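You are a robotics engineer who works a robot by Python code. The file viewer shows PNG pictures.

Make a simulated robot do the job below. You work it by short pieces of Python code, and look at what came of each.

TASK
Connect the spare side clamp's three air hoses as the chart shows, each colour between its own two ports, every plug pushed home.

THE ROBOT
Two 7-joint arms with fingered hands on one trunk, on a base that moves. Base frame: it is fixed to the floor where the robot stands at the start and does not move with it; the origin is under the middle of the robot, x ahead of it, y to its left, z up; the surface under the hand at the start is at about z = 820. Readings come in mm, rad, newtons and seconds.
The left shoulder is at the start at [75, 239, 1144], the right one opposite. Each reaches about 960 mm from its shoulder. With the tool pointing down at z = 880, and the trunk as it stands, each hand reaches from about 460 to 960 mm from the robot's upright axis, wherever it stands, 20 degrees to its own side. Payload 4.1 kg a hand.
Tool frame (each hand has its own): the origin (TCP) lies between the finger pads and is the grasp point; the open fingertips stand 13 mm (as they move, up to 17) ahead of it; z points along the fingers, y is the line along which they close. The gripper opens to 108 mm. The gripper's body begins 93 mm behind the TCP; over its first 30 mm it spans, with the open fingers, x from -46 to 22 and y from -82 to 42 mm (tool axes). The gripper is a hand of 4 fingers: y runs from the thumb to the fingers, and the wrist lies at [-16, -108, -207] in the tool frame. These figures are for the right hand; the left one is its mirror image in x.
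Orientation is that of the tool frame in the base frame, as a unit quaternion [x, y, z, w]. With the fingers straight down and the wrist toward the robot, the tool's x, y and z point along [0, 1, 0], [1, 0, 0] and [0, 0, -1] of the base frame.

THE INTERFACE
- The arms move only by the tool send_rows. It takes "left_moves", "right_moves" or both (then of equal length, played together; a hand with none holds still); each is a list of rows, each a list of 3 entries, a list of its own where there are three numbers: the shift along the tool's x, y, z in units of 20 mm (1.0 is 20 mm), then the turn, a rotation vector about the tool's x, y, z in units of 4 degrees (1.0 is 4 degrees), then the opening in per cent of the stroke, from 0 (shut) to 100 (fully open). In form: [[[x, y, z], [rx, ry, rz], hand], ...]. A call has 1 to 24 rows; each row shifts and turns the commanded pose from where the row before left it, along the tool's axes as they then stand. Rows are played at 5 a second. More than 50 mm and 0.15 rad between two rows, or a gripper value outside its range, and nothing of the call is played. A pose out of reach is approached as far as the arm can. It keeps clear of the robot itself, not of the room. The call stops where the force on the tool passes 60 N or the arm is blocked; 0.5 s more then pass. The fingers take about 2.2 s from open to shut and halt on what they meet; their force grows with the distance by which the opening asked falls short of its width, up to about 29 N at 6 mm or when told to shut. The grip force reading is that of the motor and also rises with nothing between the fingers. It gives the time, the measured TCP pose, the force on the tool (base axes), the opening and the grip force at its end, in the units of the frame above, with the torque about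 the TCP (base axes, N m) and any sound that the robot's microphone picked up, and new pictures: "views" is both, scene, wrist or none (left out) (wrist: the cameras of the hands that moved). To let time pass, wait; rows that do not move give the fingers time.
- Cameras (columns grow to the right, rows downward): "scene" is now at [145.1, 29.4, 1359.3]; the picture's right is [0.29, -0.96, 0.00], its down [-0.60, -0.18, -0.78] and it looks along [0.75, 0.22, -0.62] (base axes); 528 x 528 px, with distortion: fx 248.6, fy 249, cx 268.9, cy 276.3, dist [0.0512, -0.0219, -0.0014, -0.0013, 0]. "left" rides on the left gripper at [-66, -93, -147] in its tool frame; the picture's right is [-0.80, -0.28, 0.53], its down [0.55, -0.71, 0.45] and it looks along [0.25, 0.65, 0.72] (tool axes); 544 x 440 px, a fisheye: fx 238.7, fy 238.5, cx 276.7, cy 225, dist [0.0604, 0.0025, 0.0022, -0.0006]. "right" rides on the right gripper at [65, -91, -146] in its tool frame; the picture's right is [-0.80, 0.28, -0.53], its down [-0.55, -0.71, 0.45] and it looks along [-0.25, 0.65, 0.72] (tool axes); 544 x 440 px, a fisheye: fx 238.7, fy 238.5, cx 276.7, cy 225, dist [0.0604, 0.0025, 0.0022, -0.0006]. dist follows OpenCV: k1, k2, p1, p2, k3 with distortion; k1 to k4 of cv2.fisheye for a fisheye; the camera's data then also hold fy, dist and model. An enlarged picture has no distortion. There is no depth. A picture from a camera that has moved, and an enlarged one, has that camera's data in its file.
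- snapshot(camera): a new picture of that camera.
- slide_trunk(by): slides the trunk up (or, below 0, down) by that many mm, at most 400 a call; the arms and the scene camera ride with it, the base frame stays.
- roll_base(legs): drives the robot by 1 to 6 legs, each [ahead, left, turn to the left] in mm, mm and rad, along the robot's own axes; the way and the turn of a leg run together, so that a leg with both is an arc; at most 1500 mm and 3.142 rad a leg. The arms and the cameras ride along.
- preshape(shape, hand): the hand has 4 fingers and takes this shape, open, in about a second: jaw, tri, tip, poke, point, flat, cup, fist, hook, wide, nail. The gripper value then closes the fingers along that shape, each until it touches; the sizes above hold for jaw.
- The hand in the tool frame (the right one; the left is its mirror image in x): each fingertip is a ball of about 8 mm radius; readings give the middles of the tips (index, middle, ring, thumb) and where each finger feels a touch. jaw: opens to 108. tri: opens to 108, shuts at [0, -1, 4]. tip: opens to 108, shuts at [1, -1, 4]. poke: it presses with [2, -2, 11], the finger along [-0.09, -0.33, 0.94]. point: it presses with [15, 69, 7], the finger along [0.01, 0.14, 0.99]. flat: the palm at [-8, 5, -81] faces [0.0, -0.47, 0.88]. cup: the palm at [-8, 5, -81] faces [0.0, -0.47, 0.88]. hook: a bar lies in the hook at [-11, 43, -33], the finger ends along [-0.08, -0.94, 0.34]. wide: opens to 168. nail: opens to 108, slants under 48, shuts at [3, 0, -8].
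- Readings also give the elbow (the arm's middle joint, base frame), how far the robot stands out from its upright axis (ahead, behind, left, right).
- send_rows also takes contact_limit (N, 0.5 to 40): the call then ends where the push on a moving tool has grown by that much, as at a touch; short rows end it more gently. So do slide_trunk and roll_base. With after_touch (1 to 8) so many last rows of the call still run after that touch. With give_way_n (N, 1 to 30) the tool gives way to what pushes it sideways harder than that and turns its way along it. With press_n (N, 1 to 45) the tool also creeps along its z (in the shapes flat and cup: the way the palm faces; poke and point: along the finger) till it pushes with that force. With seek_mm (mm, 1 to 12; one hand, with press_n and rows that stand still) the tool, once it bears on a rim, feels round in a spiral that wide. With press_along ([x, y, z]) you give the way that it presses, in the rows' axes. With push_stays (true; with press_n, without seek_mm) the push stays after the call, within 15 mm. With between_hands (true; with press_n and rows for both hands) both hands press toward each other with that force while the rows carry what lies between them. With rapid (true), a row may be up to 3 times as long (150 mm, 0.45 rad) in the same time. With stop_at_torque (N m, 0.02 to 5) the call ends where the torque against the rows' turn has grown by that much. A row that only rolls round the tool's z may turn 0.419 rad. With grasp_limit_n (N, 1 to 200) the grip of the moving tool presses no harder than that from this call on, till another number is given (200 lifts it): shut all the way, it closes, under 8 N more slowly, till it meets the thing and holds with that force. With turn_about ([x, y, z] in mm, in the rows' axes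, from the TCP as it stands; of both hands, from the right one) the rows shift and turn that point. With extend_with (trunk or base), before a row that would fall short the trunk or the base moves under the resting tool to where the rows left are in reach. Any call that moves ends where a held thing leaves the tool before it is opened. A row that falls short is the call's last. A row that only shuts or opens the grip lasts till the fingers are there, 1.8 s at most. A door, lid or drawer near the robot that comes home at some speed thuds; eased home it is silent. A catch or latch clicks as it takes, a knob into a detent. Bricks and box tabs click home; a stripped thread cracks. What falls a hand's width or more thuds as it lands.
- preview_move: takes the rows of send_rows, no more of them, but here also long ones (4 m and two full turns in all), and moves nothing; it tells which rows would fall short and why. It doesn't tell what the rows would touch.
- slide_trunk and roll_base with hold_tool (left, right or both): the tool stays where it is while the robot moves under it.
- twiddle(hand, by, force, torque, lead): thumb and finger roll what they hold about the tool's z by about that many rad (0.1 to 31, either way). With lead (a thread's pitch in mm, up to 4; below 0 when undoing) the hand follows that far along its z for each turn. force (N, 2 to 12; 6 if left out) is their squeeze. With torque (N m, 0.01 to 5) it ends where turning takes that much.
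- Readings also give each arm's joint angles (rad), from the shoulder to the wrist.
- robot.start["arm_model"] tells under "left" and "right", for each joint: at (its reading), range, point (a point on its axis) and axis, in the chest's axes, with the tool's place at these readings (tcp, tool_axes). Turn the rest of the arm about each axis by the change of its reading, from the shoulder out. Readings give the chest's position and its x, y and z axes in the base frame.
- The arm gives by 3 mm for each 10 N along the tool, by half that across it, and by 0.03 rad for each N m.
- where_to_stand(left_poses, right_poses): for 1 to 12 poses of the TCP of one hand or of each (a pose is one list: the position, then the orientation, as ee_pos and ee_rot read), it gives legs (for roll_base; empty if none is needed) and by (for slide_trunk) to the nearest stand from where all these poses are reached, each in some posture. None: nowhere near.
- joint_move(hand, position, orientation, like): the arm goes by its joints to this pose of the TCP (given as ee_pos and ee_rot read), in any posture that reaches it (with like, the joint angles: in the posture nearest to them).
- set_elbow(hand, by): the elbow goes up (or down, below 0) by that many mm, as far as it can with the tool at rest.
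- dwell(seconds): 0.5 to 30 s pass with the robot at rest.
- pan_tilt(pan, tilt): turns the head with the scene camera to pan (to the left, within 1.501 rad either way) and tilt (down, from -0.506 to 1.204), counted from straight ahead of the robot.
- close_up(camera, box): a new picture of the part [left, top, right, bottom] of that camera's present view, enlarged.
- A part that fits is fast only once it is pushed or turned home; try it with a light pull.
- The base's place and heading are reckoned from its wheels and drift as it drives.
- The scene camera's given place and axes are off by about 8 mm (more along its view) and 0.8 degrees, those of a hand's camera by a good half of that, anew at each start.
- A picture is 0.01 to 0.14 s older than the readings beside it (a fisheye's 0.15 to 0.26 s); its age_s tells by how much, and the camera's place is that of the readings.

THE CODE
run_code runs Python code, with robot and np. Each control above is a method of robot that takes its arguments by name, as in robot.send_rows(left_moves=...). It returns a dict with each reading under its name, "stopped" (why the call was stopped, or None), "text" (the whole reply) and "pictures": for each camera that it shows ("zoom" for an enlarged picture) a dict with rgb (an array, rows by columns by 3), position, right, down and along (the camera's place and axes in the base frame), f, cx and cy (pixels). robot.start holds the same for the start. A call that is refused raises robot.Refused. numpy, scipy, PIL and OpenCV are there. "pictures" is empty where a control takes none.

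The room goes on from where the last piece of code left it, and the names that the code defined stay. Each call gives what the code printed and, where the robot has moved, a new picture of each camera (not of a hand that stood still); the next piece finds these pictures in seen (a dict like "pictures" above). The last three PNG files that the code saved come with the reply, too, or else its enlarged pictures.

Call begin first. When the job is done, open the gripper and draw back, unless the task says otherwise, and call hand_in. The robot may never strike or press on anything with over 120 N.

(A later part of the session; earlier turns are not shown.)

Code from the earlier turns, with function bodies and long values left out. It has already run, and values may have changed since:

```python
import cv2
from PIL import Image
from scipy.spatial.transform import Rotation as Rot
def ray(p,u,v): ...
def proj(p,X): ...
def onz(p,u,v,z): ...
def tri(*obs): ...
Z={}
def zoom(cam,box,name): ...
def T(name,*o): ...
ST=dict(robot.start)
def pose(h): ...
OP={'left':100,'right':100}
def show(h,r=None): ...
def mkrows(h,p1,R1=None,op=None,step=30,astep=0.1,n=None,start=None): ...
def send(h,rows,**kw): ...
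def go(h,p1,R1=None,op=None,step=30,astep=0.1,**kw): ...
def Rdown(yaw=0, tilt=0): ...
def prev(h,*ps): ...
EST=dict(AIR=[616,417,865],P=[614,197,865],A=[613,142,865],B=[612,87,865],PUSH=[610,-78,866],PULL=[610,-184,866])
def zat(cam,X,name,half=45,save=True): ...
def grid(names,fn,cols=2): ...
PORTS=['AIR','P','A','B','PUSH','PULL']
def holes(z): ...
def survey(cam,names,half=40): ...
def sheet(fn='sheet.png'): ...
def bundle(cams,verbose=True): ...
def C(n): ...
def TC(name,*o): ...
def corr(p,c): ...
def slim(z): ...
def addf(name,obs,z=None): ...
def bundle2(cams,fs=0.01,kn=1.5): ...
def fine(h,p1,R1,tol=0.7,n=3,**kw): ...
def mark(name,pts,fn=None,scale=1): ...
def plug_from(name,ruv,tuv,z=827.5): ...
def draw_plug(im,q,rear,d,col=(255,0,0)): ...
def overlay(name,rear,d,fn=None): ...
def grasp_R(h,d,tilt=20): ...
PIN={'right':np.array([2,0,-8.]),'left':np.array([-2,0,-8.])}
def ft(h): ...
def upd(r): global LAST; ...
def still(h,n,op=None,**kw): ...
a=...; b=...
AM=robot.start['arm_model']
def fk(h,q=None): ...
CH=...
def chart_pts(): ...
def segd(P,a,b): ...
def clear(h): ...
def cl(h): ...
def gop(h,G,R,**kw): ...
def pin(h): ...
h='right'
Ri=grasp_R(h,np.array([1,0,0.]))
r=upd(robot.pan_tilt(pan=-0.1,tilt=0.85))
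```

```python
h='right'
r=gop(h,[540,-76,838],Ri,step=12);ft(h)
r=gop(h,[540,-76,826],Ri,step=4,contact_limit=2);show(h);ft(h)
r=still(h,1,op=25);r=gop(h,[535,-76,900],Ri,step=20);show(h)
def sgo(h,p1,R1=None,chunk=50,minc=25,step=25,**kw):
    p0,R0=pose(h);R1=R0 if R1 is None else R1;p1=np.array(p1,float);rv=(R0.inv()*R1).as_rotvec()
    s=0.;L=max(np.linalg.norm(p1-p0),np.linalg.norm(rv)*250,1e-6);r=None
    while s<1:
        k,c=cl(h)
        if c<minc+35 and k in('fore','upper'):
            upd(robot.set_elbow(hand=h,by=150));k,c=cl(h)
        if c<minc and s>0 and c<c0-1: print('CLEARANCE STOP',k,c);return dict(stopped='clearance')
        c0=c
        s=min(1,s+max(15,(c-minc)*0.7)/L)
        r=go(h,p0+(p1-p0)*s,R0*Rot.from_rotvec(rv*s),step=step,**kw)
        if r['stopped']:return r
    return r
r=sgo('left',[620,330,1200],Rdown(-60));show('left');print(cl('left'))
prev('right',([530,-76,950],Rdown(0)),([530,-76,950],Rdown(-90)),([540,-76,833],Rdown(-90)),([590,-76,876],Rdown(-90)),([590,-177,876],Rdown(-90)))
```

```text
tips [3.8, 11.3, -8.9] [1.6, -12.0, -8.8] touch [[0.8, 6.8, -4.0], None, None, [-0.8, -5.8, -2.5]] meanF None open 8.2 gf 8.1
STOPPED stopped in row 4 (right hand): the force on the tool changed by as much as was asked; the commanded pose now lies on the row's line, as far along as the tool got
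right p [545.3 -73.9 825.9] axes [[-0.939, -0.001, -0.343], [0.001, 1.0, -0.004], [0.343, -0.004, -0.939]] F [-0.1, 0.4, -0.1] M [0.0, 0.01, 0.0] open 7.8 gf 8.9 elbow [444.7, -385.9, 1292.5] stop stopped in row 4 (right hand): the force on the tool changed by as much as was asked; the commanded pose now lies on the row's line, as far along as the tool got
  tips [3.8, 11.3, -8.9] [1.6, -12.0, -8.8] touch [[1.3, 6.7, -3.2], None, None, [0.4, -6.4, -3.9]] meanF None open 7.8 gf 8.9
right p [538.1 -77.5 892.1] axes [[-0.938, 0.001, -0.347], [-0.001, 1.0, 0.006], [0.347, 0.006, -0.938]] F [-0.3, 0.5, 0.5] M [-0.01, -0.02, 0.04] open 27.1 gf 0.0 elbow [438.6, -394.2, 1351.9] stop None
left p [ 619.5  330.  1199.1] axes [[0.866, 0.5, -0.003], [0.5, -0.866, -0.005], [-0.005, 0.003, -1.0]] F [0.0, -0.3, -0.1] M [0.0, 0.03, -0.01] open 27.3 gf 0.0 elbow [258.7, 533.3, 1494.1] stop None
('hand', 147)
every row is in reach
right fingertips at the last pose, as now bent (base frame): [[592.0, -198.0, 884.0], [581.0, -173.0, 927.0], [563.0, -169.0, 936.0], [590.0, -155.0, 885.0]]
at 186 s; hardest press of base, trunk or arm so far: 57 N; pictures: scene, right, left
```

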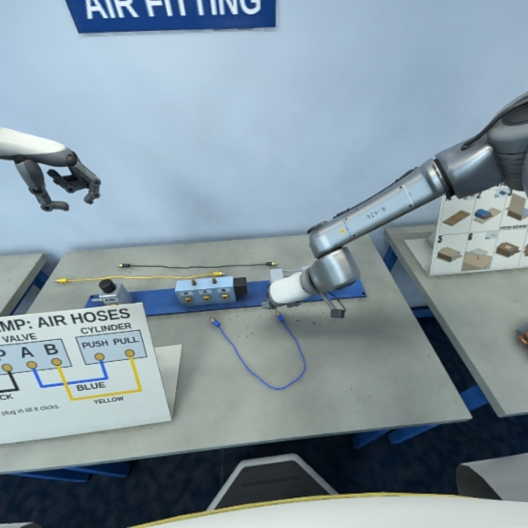

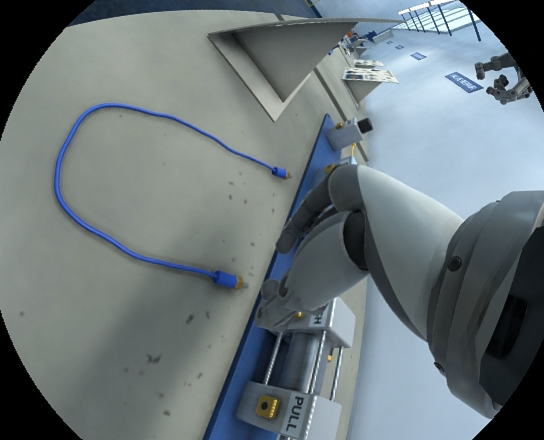

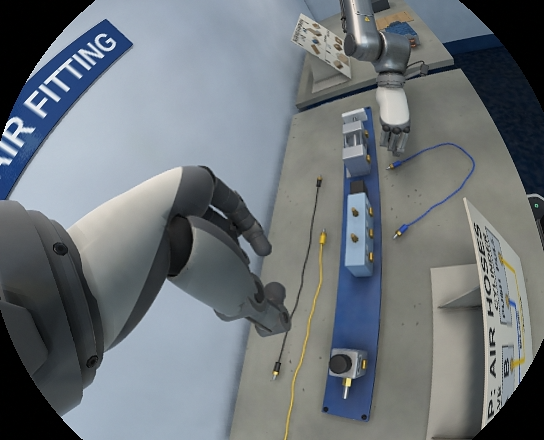

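```python
h='right'
gop(h,[520,-76,950],Rdown(90));upd(robot.preshape(shape='tri',hand=h));OP[h]=26
r=sgo(h,[520,-76,950],Rdown(0));r=sgo(h,[480,-90,920],Rdown(-90));show(h);print(cl(h))
upd(robot.dwell(seconds=0.5));survey(h,PORTS)
zat(h,[545,-76,827],'p1',half=45)
r=sgo(h,[450,-170,880],Rdown(-90));upd(robot.dwell(seconds=0.5));survey(h,PORTS)
r=sgo(h,[500,-76,876],Rdown(-90));upd(robot.dwell(seconds=0.5));survey(h,PORTS);show(h)
zat(h,[545,-76,827],'p2',half=45)
sheet();Image.fromarray(Z['p1']['rgb']).save('p1.png');Image.fromarray(Z['p2']['rgb']).save('p2.png')
P=bundle2(['right','left'],fs=0.002)
```

```text
right p [480.8 -88.9 919. ] axes [[1.0, 0.004, 0.0], [0.004, -1.0, -0.002], [-0.0, 0.002, -1.0]] F [0.6, -0.5, -0.1] M [-0.04, -0.01, -0.01] open 29.6 gf 0.0 elbow [471.0, -276.6, 1283.3] stop None
('wrist', 132)

PULL [386.5 342.8  24.4  48.4] 9.9; 

right p [498.5 -75.7 875.6] axes [[1.0, 0.004, 0.002], [0.004, -1.0, 0.0], [0.002, 0.0, -1.0]] F [0.0, -0.6, 0.1] M [-0.01, -0.01, -0.02] open 29.6 gf 0.1 elbow [471.8, -258.4, 1253.7] stop None
right [  2.9    0.97 -14.22] [ 0.57 -0.05  0.34] f% 0.0 sd [0.92 0.82 1.1 ] [0.16 0.14 0.09] 0.2
left [ 4.02 -2.53 -6.98] [-0.24 -0.33 -0.02] f% -0.07 sd [1.77 2.86 1.78] [0.36 0.23 0.17] 0.21
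A [606.38 144.05 871.88] sd [0.8  0.79 1.75]
AIR [609.08 412.89 872.19] sd [1.33 1.54 2.22]
B [605.86  89.28 871.81] sd [0.73 0.62 1.6 ]
P [606.9  198.63 871.81] sd [0.74 0.69 1.78]
PULL [ 604.29 -177.18  870.11] sd [0.94 0.73 1.57]
PUSH [604.28 -75.9  871.79] sd [0.89 0.55 1.57]
right resid [1.1 1.7 1.8 0.8 1.4 0.9 0.8 0.8 1.3 1.  0.4 0.7 1.4 1.2 1.3 1.6 1.4 1.9 1.9 1.2 1.3 0.4 0.5 0.8 0.8 0.5 0.7 0.3 0.5 0.2 0.5 0.6 0.1 0.3 0.2 0.2 0.4
 0.2 0.5 0.2 0.  0.2]
left resid [0.5 0.9 1.5 1.  0.7 0.6 1.  1.3 0.8 0.4]
cost 46.98221695888138
at 204 s; hardest press of base, trunk or arm so far: 57 N; pictures: scene, right, sheet.png, p1.png, p2.png
```

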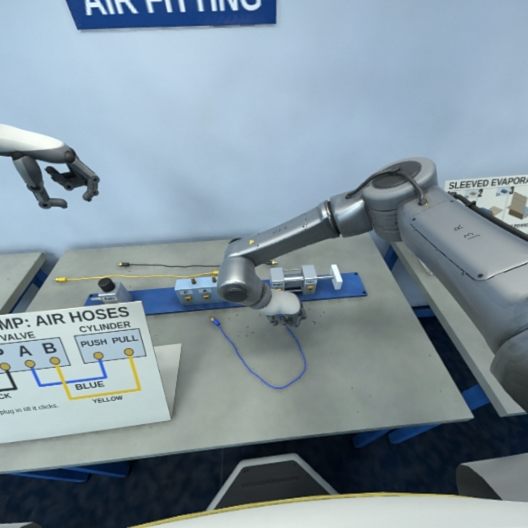

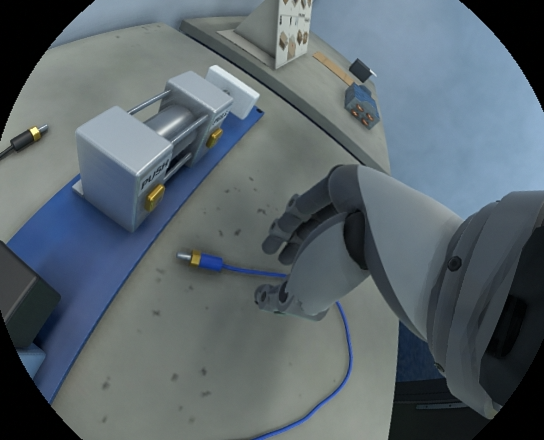

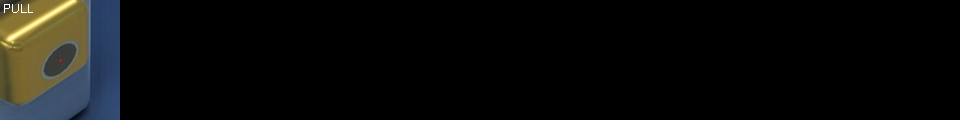

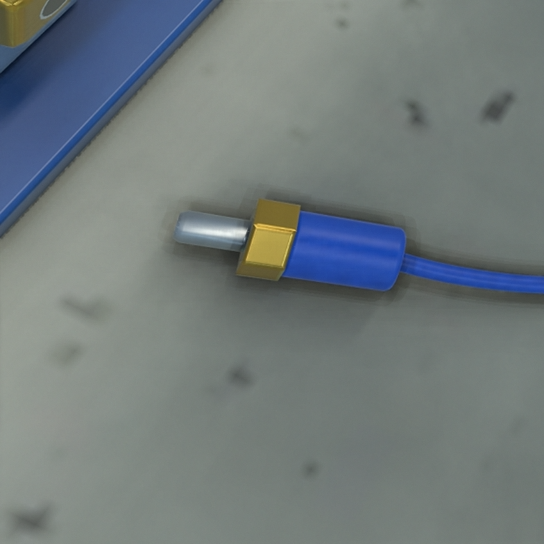

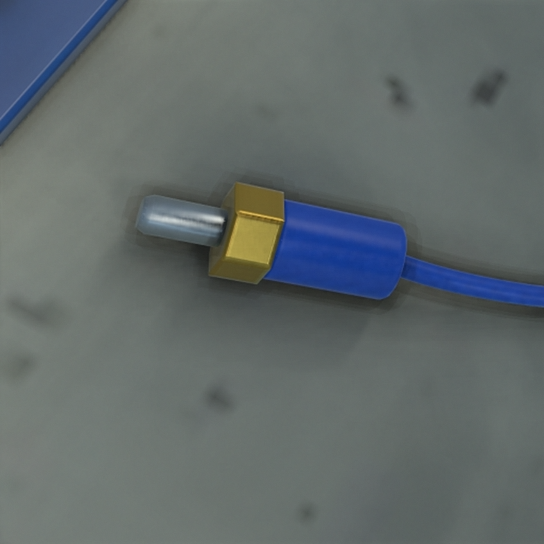

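```python
for n in PORTS:EST[n]=P[n]
plug_from('p1',(397,259),(179,227));rear,d=plug_from('p2',(394,262),(143,215));overlay('p2',rear,d)
def gR(h,d):
    hd=np.degrees(np.arctan2(d[1],d[0]));return Rdown(hd-90) if h=='right' else Rdown(hd+90)
PIN={'right':np.array([0,-1,4.]),'left':np.array([0,-1,4.])}
Rg=gR(h,d);G=rear+d*13.5
gop(h,G+[0,0,25],Rg,step=20);show(h);print(cl(h))
upd(robot.dwell(seconds=0.5));zat(h,G,'p3',half=50);overlay('p3',rear,d)
```

```text
rear [530.97 -80.35 827.5 ] tip [570.41 -65.06 827.5 ] len 42.3 heading 21.2
rear [531.45 -81.97 827.5 ] tip [571.15 -66.53 827.5 ] len 42.6 heading 21.3
right p [544.6 -77.7 855.2] axes [[0.931, 0.365, 0.0], [0.365, -0.931, 0.0], [0.0, 0.0, -1.0]] F [0.1, -0.1, -0.1] M [0.0, 0.0, -0.02] open 29.6 gf 0.2 elbow [471.5, -252.3, 1261.3] stop None
('wrist', 133)
at 206 s; hardest press of base, trunk or arm so far: 57 N; pictures: scene, right, p2_o.png, p3_o.png
```

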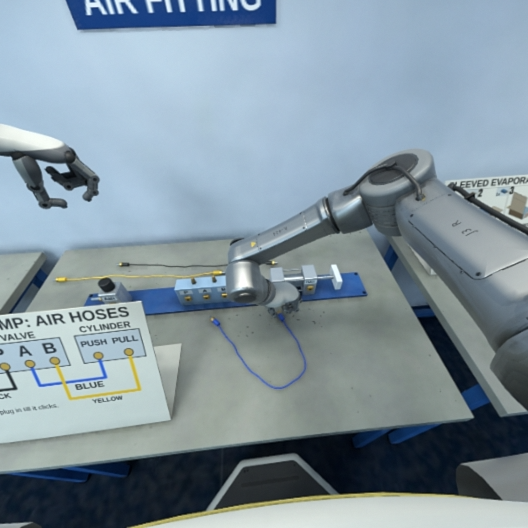

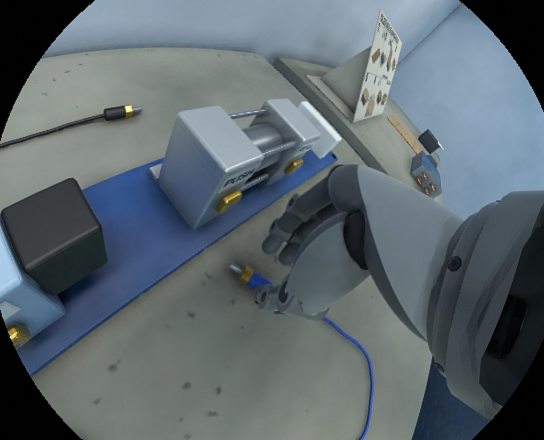

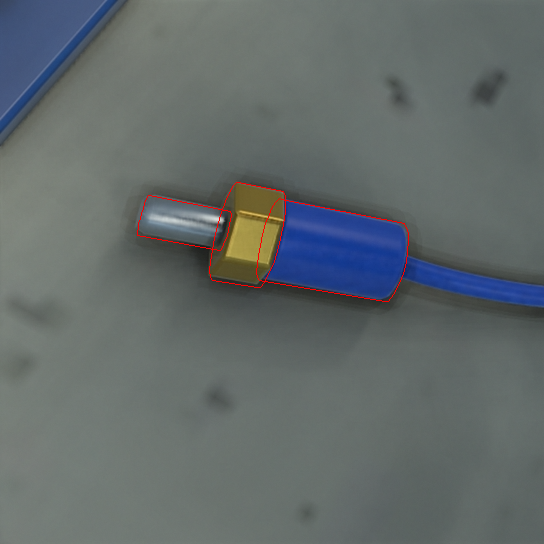

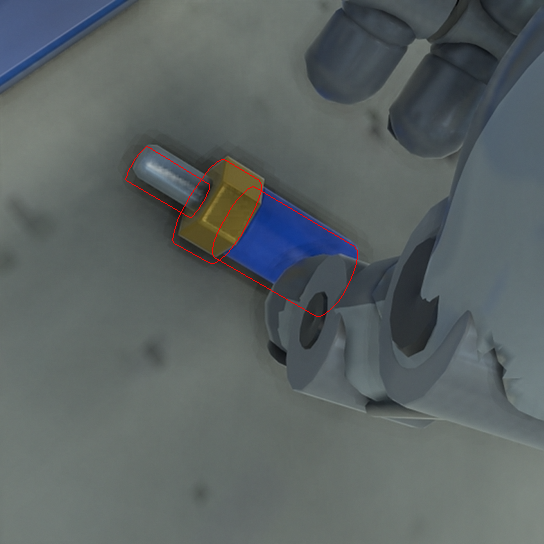

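```python
r=gop(h,G+[0,0,3],Rg,step=8,op=22)
r=still(h,7,press_n=8);show(h);ft(h)
r=still(h,4,op=0,press_n=8,grasp_limit_n=14);show(h);ft(h)
p,R=pose(h)
r=go(h,p+[0,0,12],R,step=6,grasp_limit_n=8);ft(h)
zoom('right',[205,205,295,295],'c1');Z['c1']['cam']='right';Z['c1']['tool']=pose(h)
Ri=gR(h,np.array([1,0,0.]))
if not r['stopped']:
    r=gop(h,EST['PUSH']+[-44,0,2],Ri,step=15,astep=0.08);show(h);ft(h)
zoom('right',[195,195,295,295],'c2');Z['c2']['cam']='right';Z['c2']['tool']=pose(h)
```

```text
right p [544.2 -77.2 832.8] axes [[0.932, 0.364, -0.002], [0.364, -0.932, -0.002], [-0.002, 0.002, -1.0]] F [-1.2, -1.0, 8.9] M [0.14, 0.0, -0.01] open 21.2 gf 0.0 elbow [470.3, -246.2, 1246.3] stop None
  tips [9.0, 19.6, 5.3] [-0.9, -19.0, 2.7] touch [[11.5, 19.6, 13.3], None, None, [2.4, -22.7, 13.1]] meanF [-0.12, -0.66, 6.6] open 21.2 gf 0.0
right p [545.1 -76.3 833.1] axes [[0.932, 0.364, -0.004], [0.364, -0.932, -0.001], [-0.004, -0.001, -1.0]] F [-0.8, 2.7, 6.3] M [0.13, 0.02, 0.03] open 6.9 gf 14.2 elbow [467.8, -245.9, 1245.4] stop None
  tips [9.0, 8.9, 4.2] [0.4, -14.8, 3.7] touch [[8.7, 6.1, 7.1], [-9.6, 3.8, 5.2], None, [0.8, -11.0, 6.3]] meanF [-1.66, 1.62, 8.15] open 6.9 gf 14.2
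  tips [10.0, 9.8, 4.1] [0.4, -14.8, 3.7] touch [[9.9, 5.1, 7.5], [-9.9, 5.5, 5.6], None, [0.4, -8.8, 5.1]] meanF None open 6.5 gf 8.3
right p [559.7 -76.7 876.3] axes [[1.0, -0.004, 0.0], [-0.004, -1.0, 0.002], [-0.0, -0.002, -1.0]] F [-0.7, 0.2, 0.0] M [-0.01, 0.01, -0.01] open 5.8 gf 8.0 elbow [472.4, -247.3, 1254.3] stop None
  tips [8.6, 10.6, 5.4] [0.4, -14.8, 3.7] touch [[9.3, 4.5, 6.4], [-9.2, 4.6, 5.5], None, [-0.1, -9.6, 5.0]] meanF None open 5.8 gf 8.0
at 212 s; hardest press of base, trunk or arm so far: 57 N; pictures: scene, right, 363_zoom.png, 365_zoom.png
```

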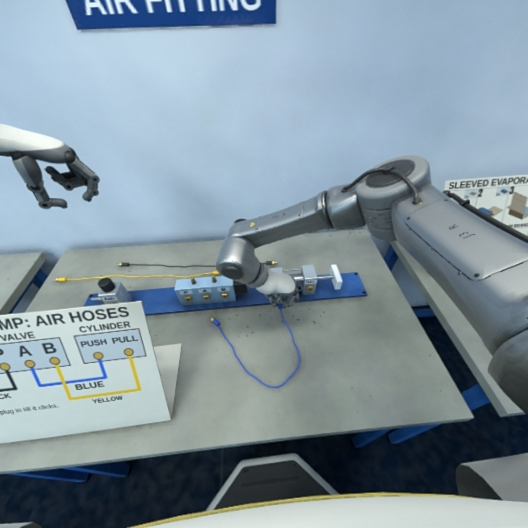

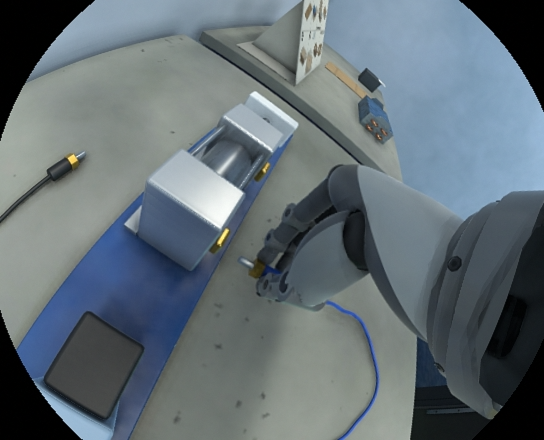

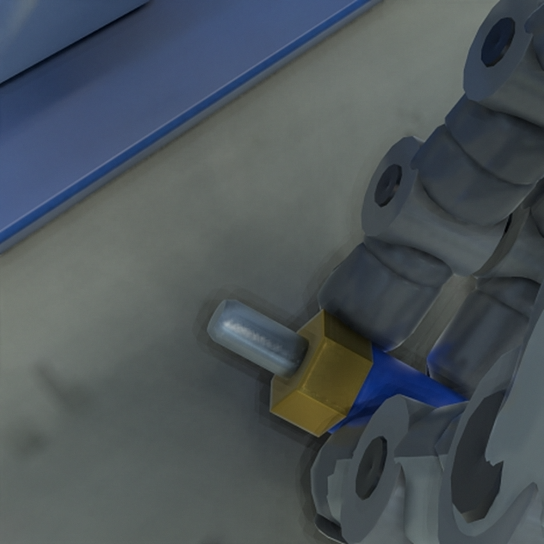

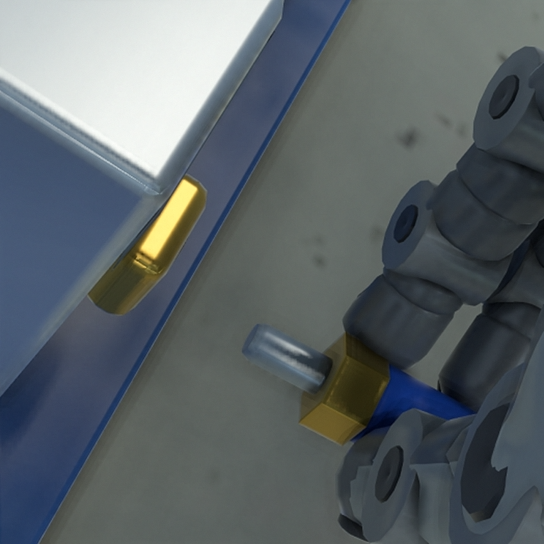

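```python
def draw_port(im,q,X,col=(0,255,0),s=10,dep=9):
    X=np.array(X,float)
    for dx in(0,dep):
        pts=np.array([proj(q,X+[dx,a*s,b*s]) for a,b in((-1,-1),(-1,1),(1,1),(1,-1))]);cv2.polylines(im,[pts.round().astype(np.int32)],True,col,1)
    pts=np.array([proj(q,X+[0,4.4*np.cos(t),4.4*np.sin(t)]) for t in np.linspace(0,6.283,20)]);cv2.polylines(im,[pts.round().astype(np.int32)],True,col,1)
    return im
def in_tool_y(name,u,v,y):
    p,R=Z[name]['tool'];o,dd=ray(C(name),u,v);o=R.inv().apply(o-p);dd=R.inv().apply(dd);return o+dd*(y-o[1])/dd[1]
for y in(-1,-2.5,-4):
    print(y,in_tool_y('c2',253,340,y),in_tool_y('c2',322,375,y),'| c1',in_tool_y('c1',219,318,y),in_tool_y('c1',298,357,y))
p,R=Z['c2']['tool']
t=p+R.apply(in_tool_y('c2',253,340,-2.5));b=p+R.apply(in_tool_y('c2',322,375,-2.5));dd=(t-b)/np.linalg.norm(t-b);print(t,dd)
im=Z['c2']['rgb'].copy();draw_plug(im,C('c2'),t-dd*42.3,dd);draw_port(im,C('c2'),EST['PUSH']);Image.fromarray(im).resize((816,816)).save('o.png')
zat('left',[595,-76,872],'i1',half=30);im=Z['i1']['rgb'].copy();draw_plug(im,C('i1'),t-dd*42.3,dd);draw_port(im,C('i1'),EST['PUSH']);Image.fromarray(im).save('o2.png')
```

```text
-1 [27.78 -1.   13.92] [15.39 -1.   12.02] | c1 [26.05 -1.   11.43] [13.78 -1.    9.27]
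-2.5 [28.37 -2.5  11.38] [16.17 -2.5   9.51] | c1 [26.62 -2.5   8.88] [14.54 -2.5   6.74]
-4 [28.96 -4.    8.85] [16.94 -4.    7.  ] | c1 [27.19 -4.    6.32] [15.3  -4.    4.22]
[588.08 -74.34 864.91] [ 0.99 -0.   -0.15]
at 212 s; hardest press of base, trunk or arm so far: 57 N; pictures: o.png, o2.png
```

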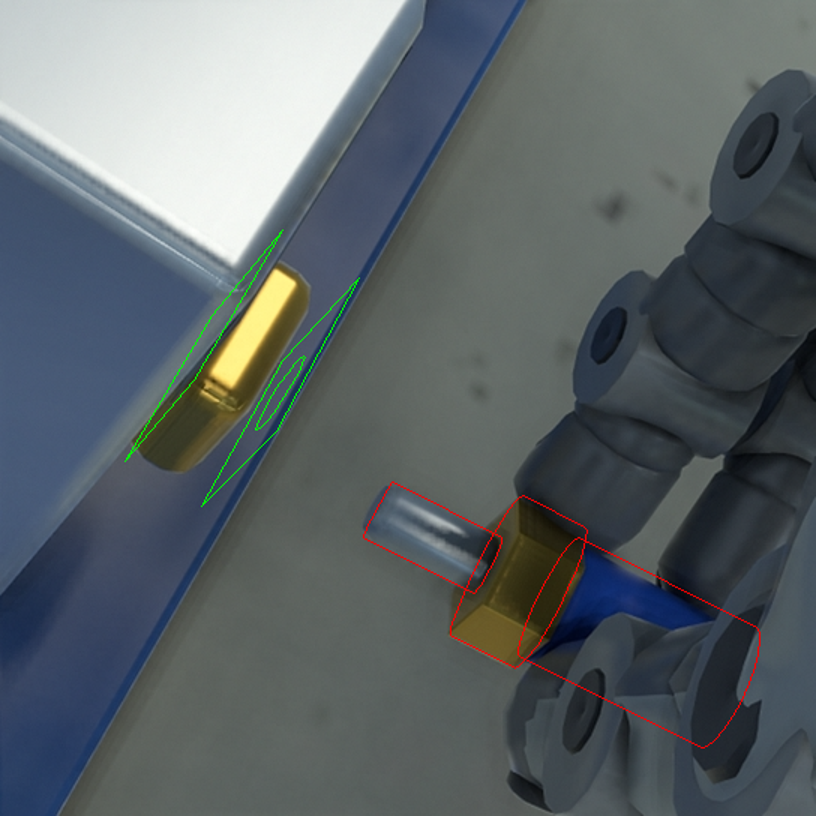

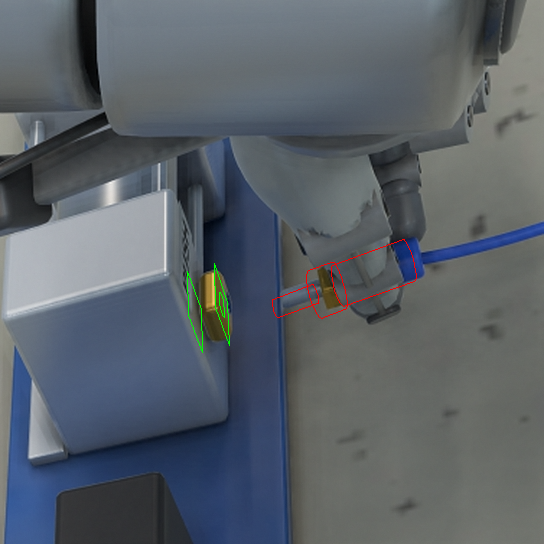

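```python
def camT(p):
    M=np.array([p['right'],p['down'],p['along']]).T;return np.array(p['position'],float),Rot.from_matrix(M)
TCAM={}
for hh in('left','right'):
    c,Rc=camT(robot.start['pictures'][hh]);p=np.array(robot.start[hh+'_ee_pos']);R=Rot.from_quat(robot.start[hh+'_ee_rot'])
    TCAM[hh]=(R.inv().apply(c-p),R.inv()*Rc);print(hh,TCAM[hh][0],TCAM[hh][1].as_matrix().T.round(4).tolist())
def tool_of(z):
    c,Rc=camT(z);t,Rt=TCAM[z['cam']];R=Rc*Rt.inv();return c-R.apply(t),R
for n in('c1','c2'):
    print(n,Z[n]['tool'][0],tool_of(Z[n])[0],np.degrees((Z[n]['tool'][1].inv()*tool_of(Z[n])[1]).as_rotvec()));Z[n]['tool']=tool_of(Z[n])
def zb(cam,box,name):
    z=zoom(cam,box,name);z['cam']=cam
    if cam!='scene':z['tool']=tool_of(z)
    return z
zb('right',[195,195,295,295],'c3');print(Z['c3']['tool'][0])
for y in(-1,-2.5,-4):
    print(y,in_tool_y('c2',253,340,y),in_tool_y('c2',322,375,y),'| c1',in_tool_y('c1',219,318,y),in_tool_y('c1',298,357,y))
im=Z['c3']['rgb'].copy();draw_port(im,C('c3'),EST['PUSH']);Image.fromarray(im).save('o.png')
```

```text
left [ -64.53  -93.23 -147.84] [[-0.7992, -0.2791, 0.5324], [0.5466, -0.7059, 0.4505], [0.2501, 0.651, 0.7167]]
right [  66.88  -93.   -146.57] [[-0.7958, 0.2859, -0.5339], [-0.5523, -0.7043, 0.446], [-0.2485, 0.6498, 0.7184]]
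c1 [544.  -77.5 844.2] [541.51 -80.64 842.2 ] [0.16 0.23 0.06]
c2 [559.7 -76.7 876.3] [558.85 -76.66 875.65] [-0.08 -0.09  0.23]
[558.85 -76.66 875.65]
-1 [28.61 -1.   13.39] [16.24 -1.   11.42] | c1 [28.68 -1.   12.96] [16.17 -1.   10.7 ]
-2.5 [29.19 -2.5  10.85] [17.   -2.5   8.91] | c1 [29.25 -2.5  10.43] [16.94 -2.5   8.19]
-4 [29.77 -4.    8.31] [17.76 -4.    6.39] | c1 [29.83 -4.    7.89] [17.7  -4.    5.69]
at 212 s; hardest press of base, trunk or arm so far: 57 N; pictures: o.png
```

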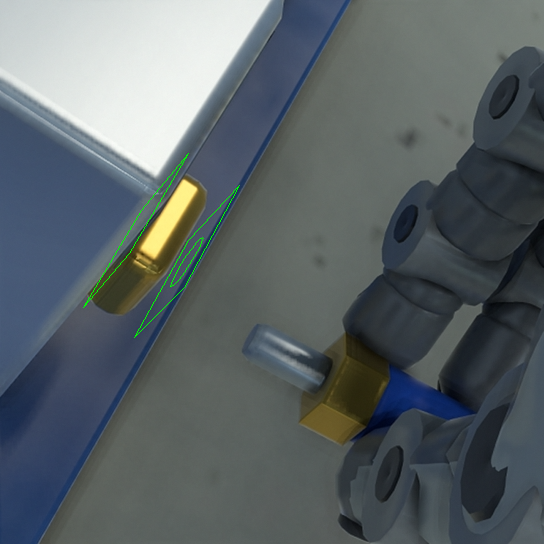

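```python
h='right'
TIP=np.array([29.2,-2.5,10.8]);DIR=np.array([np.cos(np.radians(7)),0,np.sin(np.radians(7))])
Rq=Rdown(-90,0)*Rot.from_euler('y',7,degrees=True);print(Rq.apply(DIR))
tgt=EST['PUSH']+[-1,0,0]
r=go(h,tgt-Rq.apply(TIP),Rq,step=10);show(h);ft(h)
zb('right',[195,195,295,295],'c3');zat('left',[600,-76,872],'i1',half=25)
```

```text
[1. 0. 0.]
right p [573.5 -79.8 878.3] axes [[0.992, 0.002, 0.126], [0.002, -1.0, -0.002], [0.126, 0.002, -0.992]] F [0.0, 1.1, -0.7] M [0.0, 0.02, 0.01] open 5.8 gf 7.9 elbow [473.2, -248.8, 1262.4] stop None
  tips [8.6, 10.6, 5.4] [0.4, -14.8, 3.7] touch [[9.0, 4.9, 7.6], [-9.2, 5.6, 4.1], None, [-0.2, -9.4, 4.9]] meanF None open 5.8 gf 7.9
at 213 s; hardest press of base, trunk or arm so far: 57 N; pictures: scene, right, 371_zoom.png, 373_zoom.png
```

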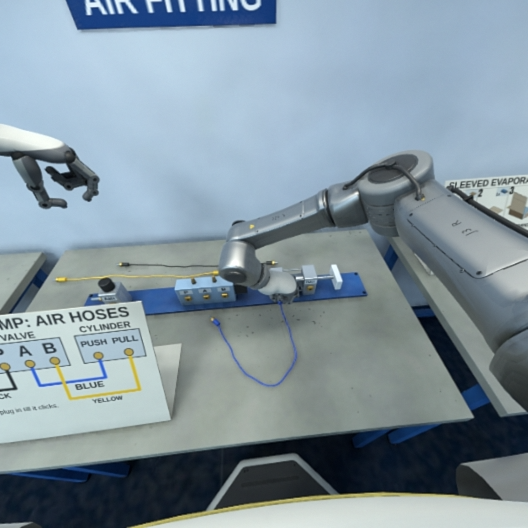

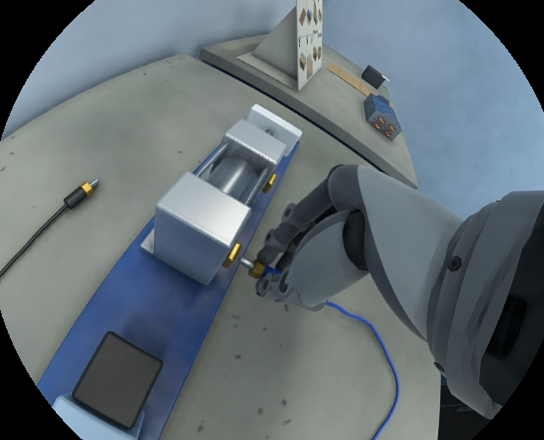

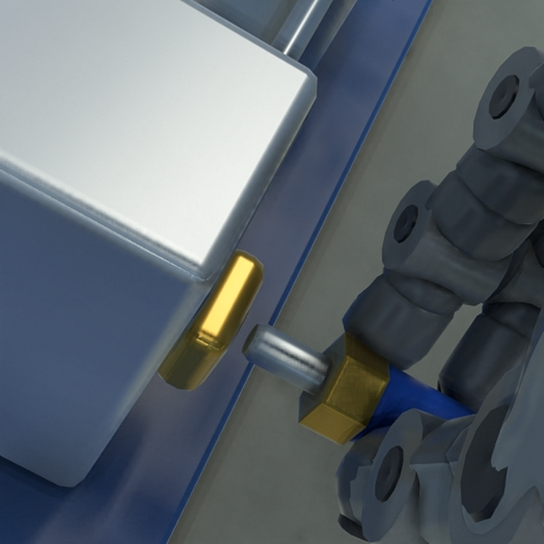

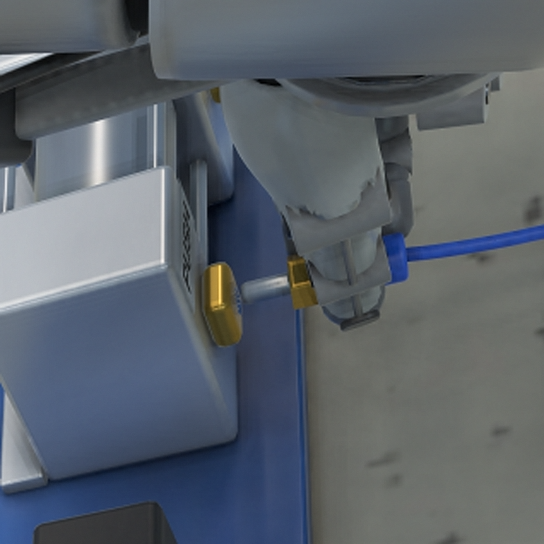

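```python
def crop(name,u,v,hw,sc,grid=10):
    a=Z[name]['rgb'];u0,v0=int(u-hw),int(v-hw)
    im=cv2.resize(cv2.getRectSubPix(a,(2*hw,2*hw),(u0+hw-0.5,v0+hw-0.5)),None,fx=sc,fy=sc,interpolation=cv2.INTER_CUBIC)
    im=(255*(im/255.)**0.75).astype(np.uint8)
    for x in range((u0//grid+1)*grid,u0+2*hw,grid):
        X=int((x-u0+0.5)*sc);cv2.line(im,(X,0),(X,6),(255,0,0));
        if x%(2*grid)==0:cv2.putText(im,str(x),(X-12,18),0,0.4,(255,0,0))
    for y in range((v0//grid+1)*grid,v0+2*hw,grid):
        Y=int((y-v0+0.5)*sc);cv2.line(im,(0,Y),(6,Y),(255,0,0))
        if y%(2*grid)==0:cv2.putText(im,str(y),(8,Y+4),0,0.4,(255,0,0))
    return im
Image.fromarray(np.hstack([crop('i1',250,300,60,5),crop('c3',240,325,100,3)])).save('o.png')
zat('scene',[590,-76,872],'s',half=40)
Image.fromarray(Z['s']['rgb']).save('o2.png')
```

```text
at 213 s; hardest press of base, trunk or arm so far: 57 N; pictures: o.png, o2.png
```

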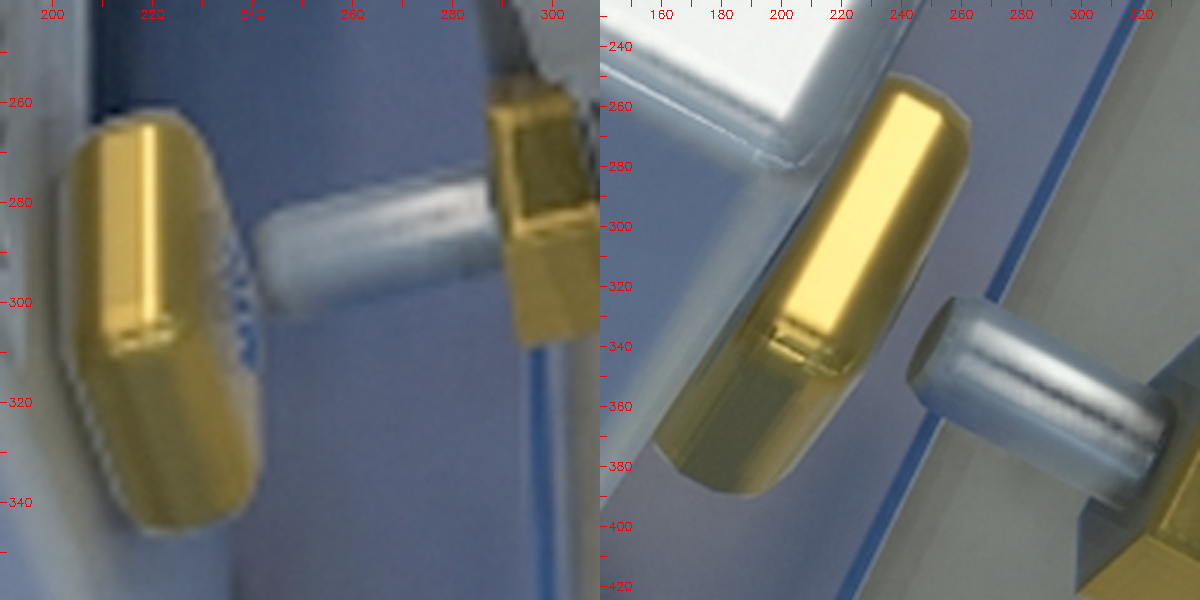

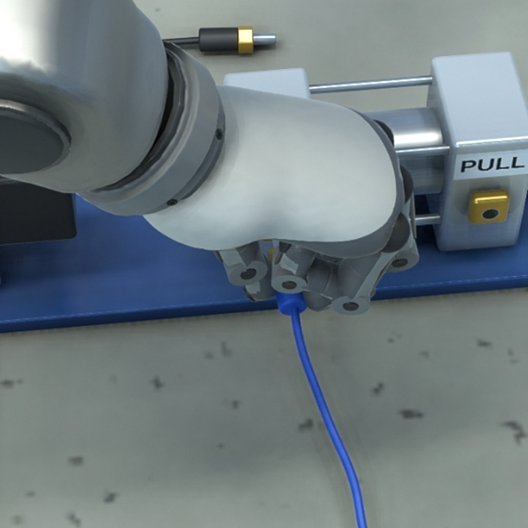

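```python
def shifted(name,X,uv):
    q=dict(C(name));o,dd=ray(q,*uv);w=np.array(X)-o;q['position']=q['position']+(w-dd*(w@dd));return q
qs=shifted('s',EST['PULL'],(491,214));ql=shifted('i1',EST['PUSH'],(236.5,300));qr=shifted('c3',EST['PUSH'],(226,324))
t,e=tri((ql,243,293),(qr,251,339));print('tip-port',t-EST['PUSH'],e)
t2,e=tri((ql,403,258),(qs,292,305));print('rear-port',t2-EST['PUSH'],e)
for q,uv in((ql,(243,293)),(qr,(251,339))):
    o,dd=ray(q,*uv)
    for y in(-2,0,2):print(y,o+dd*(EST['PUSH'][1]+y-o[1])/dd[1]-EST['PUSH'])
```

```text
tip-port [-3.56  5.07  7.84] [0.34 0.34]
rear-port [-43.83   0.02  -0.58] [0.21 0.21]
-2 [-1.85 -2.    0.01]
0 [-2.25 -0.    2.13]
2 [-2.65  2.    4.25]
-2 [-4.9  -2.   -3.95]
0 [-4.58  0.   -0.49]
2 [-4.27  2.    2.98]
at 213 s; hardest press of base, trunk or arm so far: 57 N; pictures: none, as the robot has not moved
```

```python
p,R=pose(h)
r=go(h,p+[14,0,0],R,step=2,contact_limit=3);show(h);ft(h)
zb('right',[195,195,295,295],'c3');zat('left',[600,-76,872],'i1',half=25)
```

```text
STOPPED stopped in row 3 (right hand): the force on the tool changed by as much as was asked; the commanded pose now lies on the row's line, as far along as the tool got
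right p [575.5 -79.3 878.4] axes [[0.992, 0.002, 0.126], [0.002, -1.0, -0.002], [0.126, 0.002, -0.992]] F [-1.4, -0.5, -0.3] M [-0.02, -0.01, 0.03] open 5.9 gf 7.9 elbow [475.0, -248.2, 1262.2] stop stopped in row 3 (right hand): the force on the tool changed by as much as was asked; the commanded pose now lies on the row's line, as far along as the tool got
  tips [8.6, 10.6, 5.4] [0.4, -14.8, 3.7] touch [[9.4, 4.8, 7.2], [-9.5, 5.0, 6.4], None, [0.0, -8.9, 4.9]] meanF None open 5.9 gf 7.9
at 214 s; hardest press of base, trunk or arm so far: 57 N; pictures: scene, 378_zoom.png, 380_zoom.png
```

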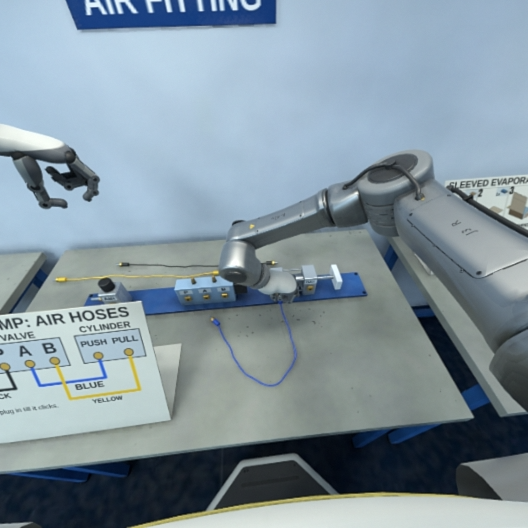

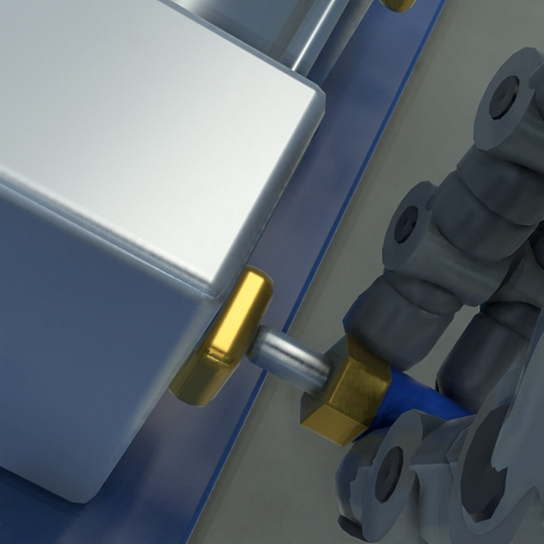

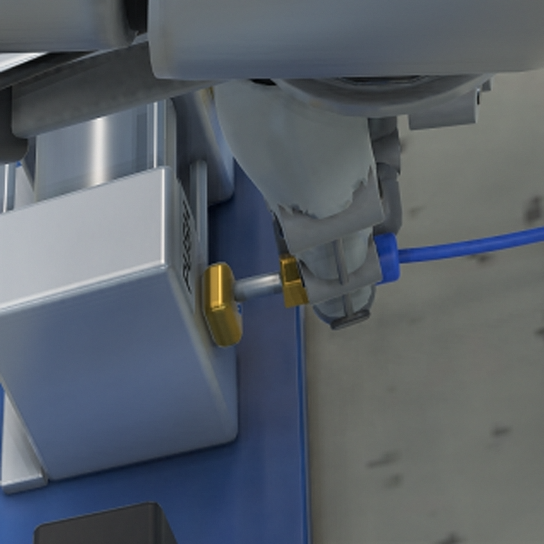

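```python
def adj(h,dp,rot=(0,0,0),about=None,**kw):
    # shift by dp (base) and turn by rot (deg, base axes) about the tool point 'about'
    p,R=pose(h);about=TIP if about is None else np.array(about);X=p+R.apply(about)
    R1=Rot.from_rotvec(np.radians(rot))*R
    return go(h,X+np.array(dp,float)-R1.apply(about),R1,**kw)
adj(h,[-2,0,0]);adj(h,[0,-0.8,-3.3],(0,3.5,-1));show(h)
zb('right',[195,195,295,295],'c3');zat('left',[600,-76,872],'i1',half=25)
a=np.hstack([crop('i1',250,300,60,5),crop('c3',240,325,100,3)])
r=adj(h,[12,0,0],step=2,contact_limit=3);show(h);ft(h)
zb('right',[195,195,295,295],'c3');zat('left',[600,-76,872],'i1',half=25)
Image.fromarray(np.vstack([a,np.hstack([crop('i1',250,300,60,5),crop('c3',240,325,100,3)])])).save('o.png')
```

```text
right p [575.8 -78.9 877.3] axes [[0.998, -0.014, 0.062], [-0.014, -1.0, -0.004], [0.062, 0.004, -0.998]] F [-0.5, -0.2, -0.5] M [-0.03, 0.02, -0.01] open 5.2 gf 8.0 elbow [472.8, -249.8, 1256.9] stop None
STOPPED stopped in row 5 (right hand): the force on the tool changed by as much as was asked; the commanded pose now lies on the row's line, as far along as the tool got
right p [579.5 -79.5 877.6] axes [[0.998, -0.01, 0.06], [-0.01, -1.0, -0.004], [0.06, 0.004, -0.998]] F [-1.8, 0.5, -0.7] M [-0.01, -0.02, -0.02] open 6.9 gf 7.9 elbow [471.7, -245.0, 1256.4] stop stopped in row 5 (right hand): the force on the tool changed by as much as was asked; the commanded pose now lies on the row's line, as far along as the tool got
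  tips [10.0, 8.4, 4.6] [-0.2, -15.6, 3.1] touch [[10.0, 3.9, 6.4], [-9.6, 3.9, 6.1], None, [0.2, -9.1, 5.2]] meanF None open 6.9 gf 7.9
at 217 s; hardest press of base, trunk or arm so far: 57 N; pictures: scene, right, o.png
```

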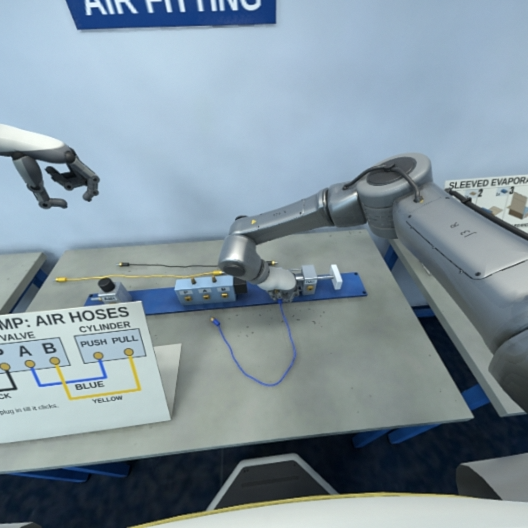

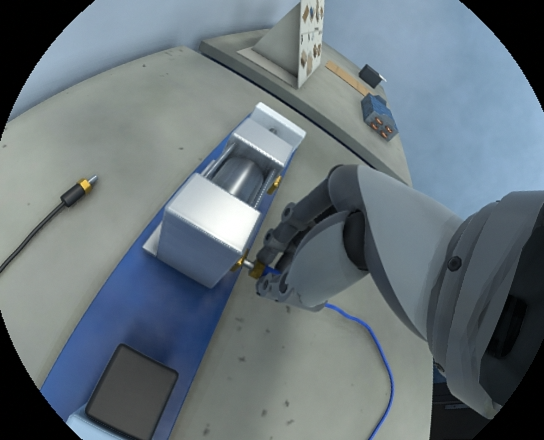

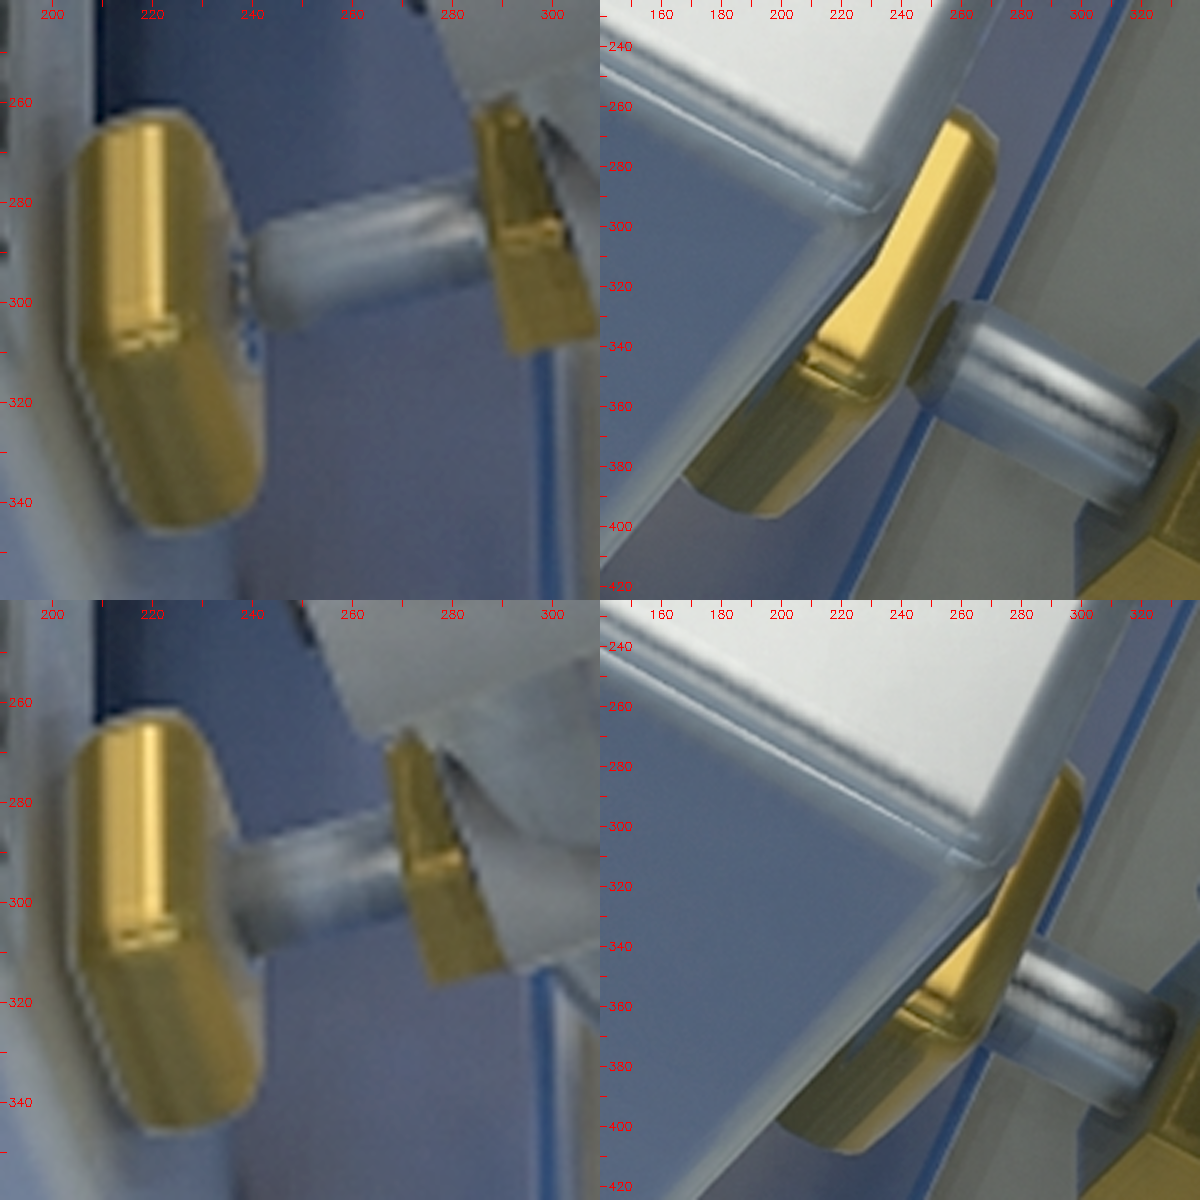

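```python
def push(h,F,n=8,**kw):
    p0,R=pose(h)
    r=still(h,n,press_n=F,press_along=R.inv().apply([1,0,0.]).tolist(),**kw)
    print('moved',pose(h)[0]-p0,'F',r[h+'_ft_force'],r['stopped']);ft(h);print(r['text'].split('head pan')[1][20:])
    return r
r=push(h,12,grasp_limit_n=20)
zb('right',[195,195,295,295],'c3');zat('left',[600,-76,872],'i1',half=25)
Image.fromarray(np.hstack([crop('i1',280,300,100,3),crop('c3',320,350,150,2)])).save('o.png')
```

```text
moved [4.8 0.  0. ] F [-8.3, -0.6, 1.0] None
  tips [10.5, 8.1, 3.7] [0.3, -14.2, 4.0] touch [[10.0, 4.4, 6.4], [-10.0, 3.6, 5.2], None, [-0.5, -8.7, 4.7]] meanF [-6.51, -0.5, 0.45] open 4.0 gf 19.5
5]
hardest press of base, trunk or arm so far: 57 N
stops so far: 1
at 219 s; hardest press of base, trunk or arm so far: 57 N; pictures: scene, right, o.png
```

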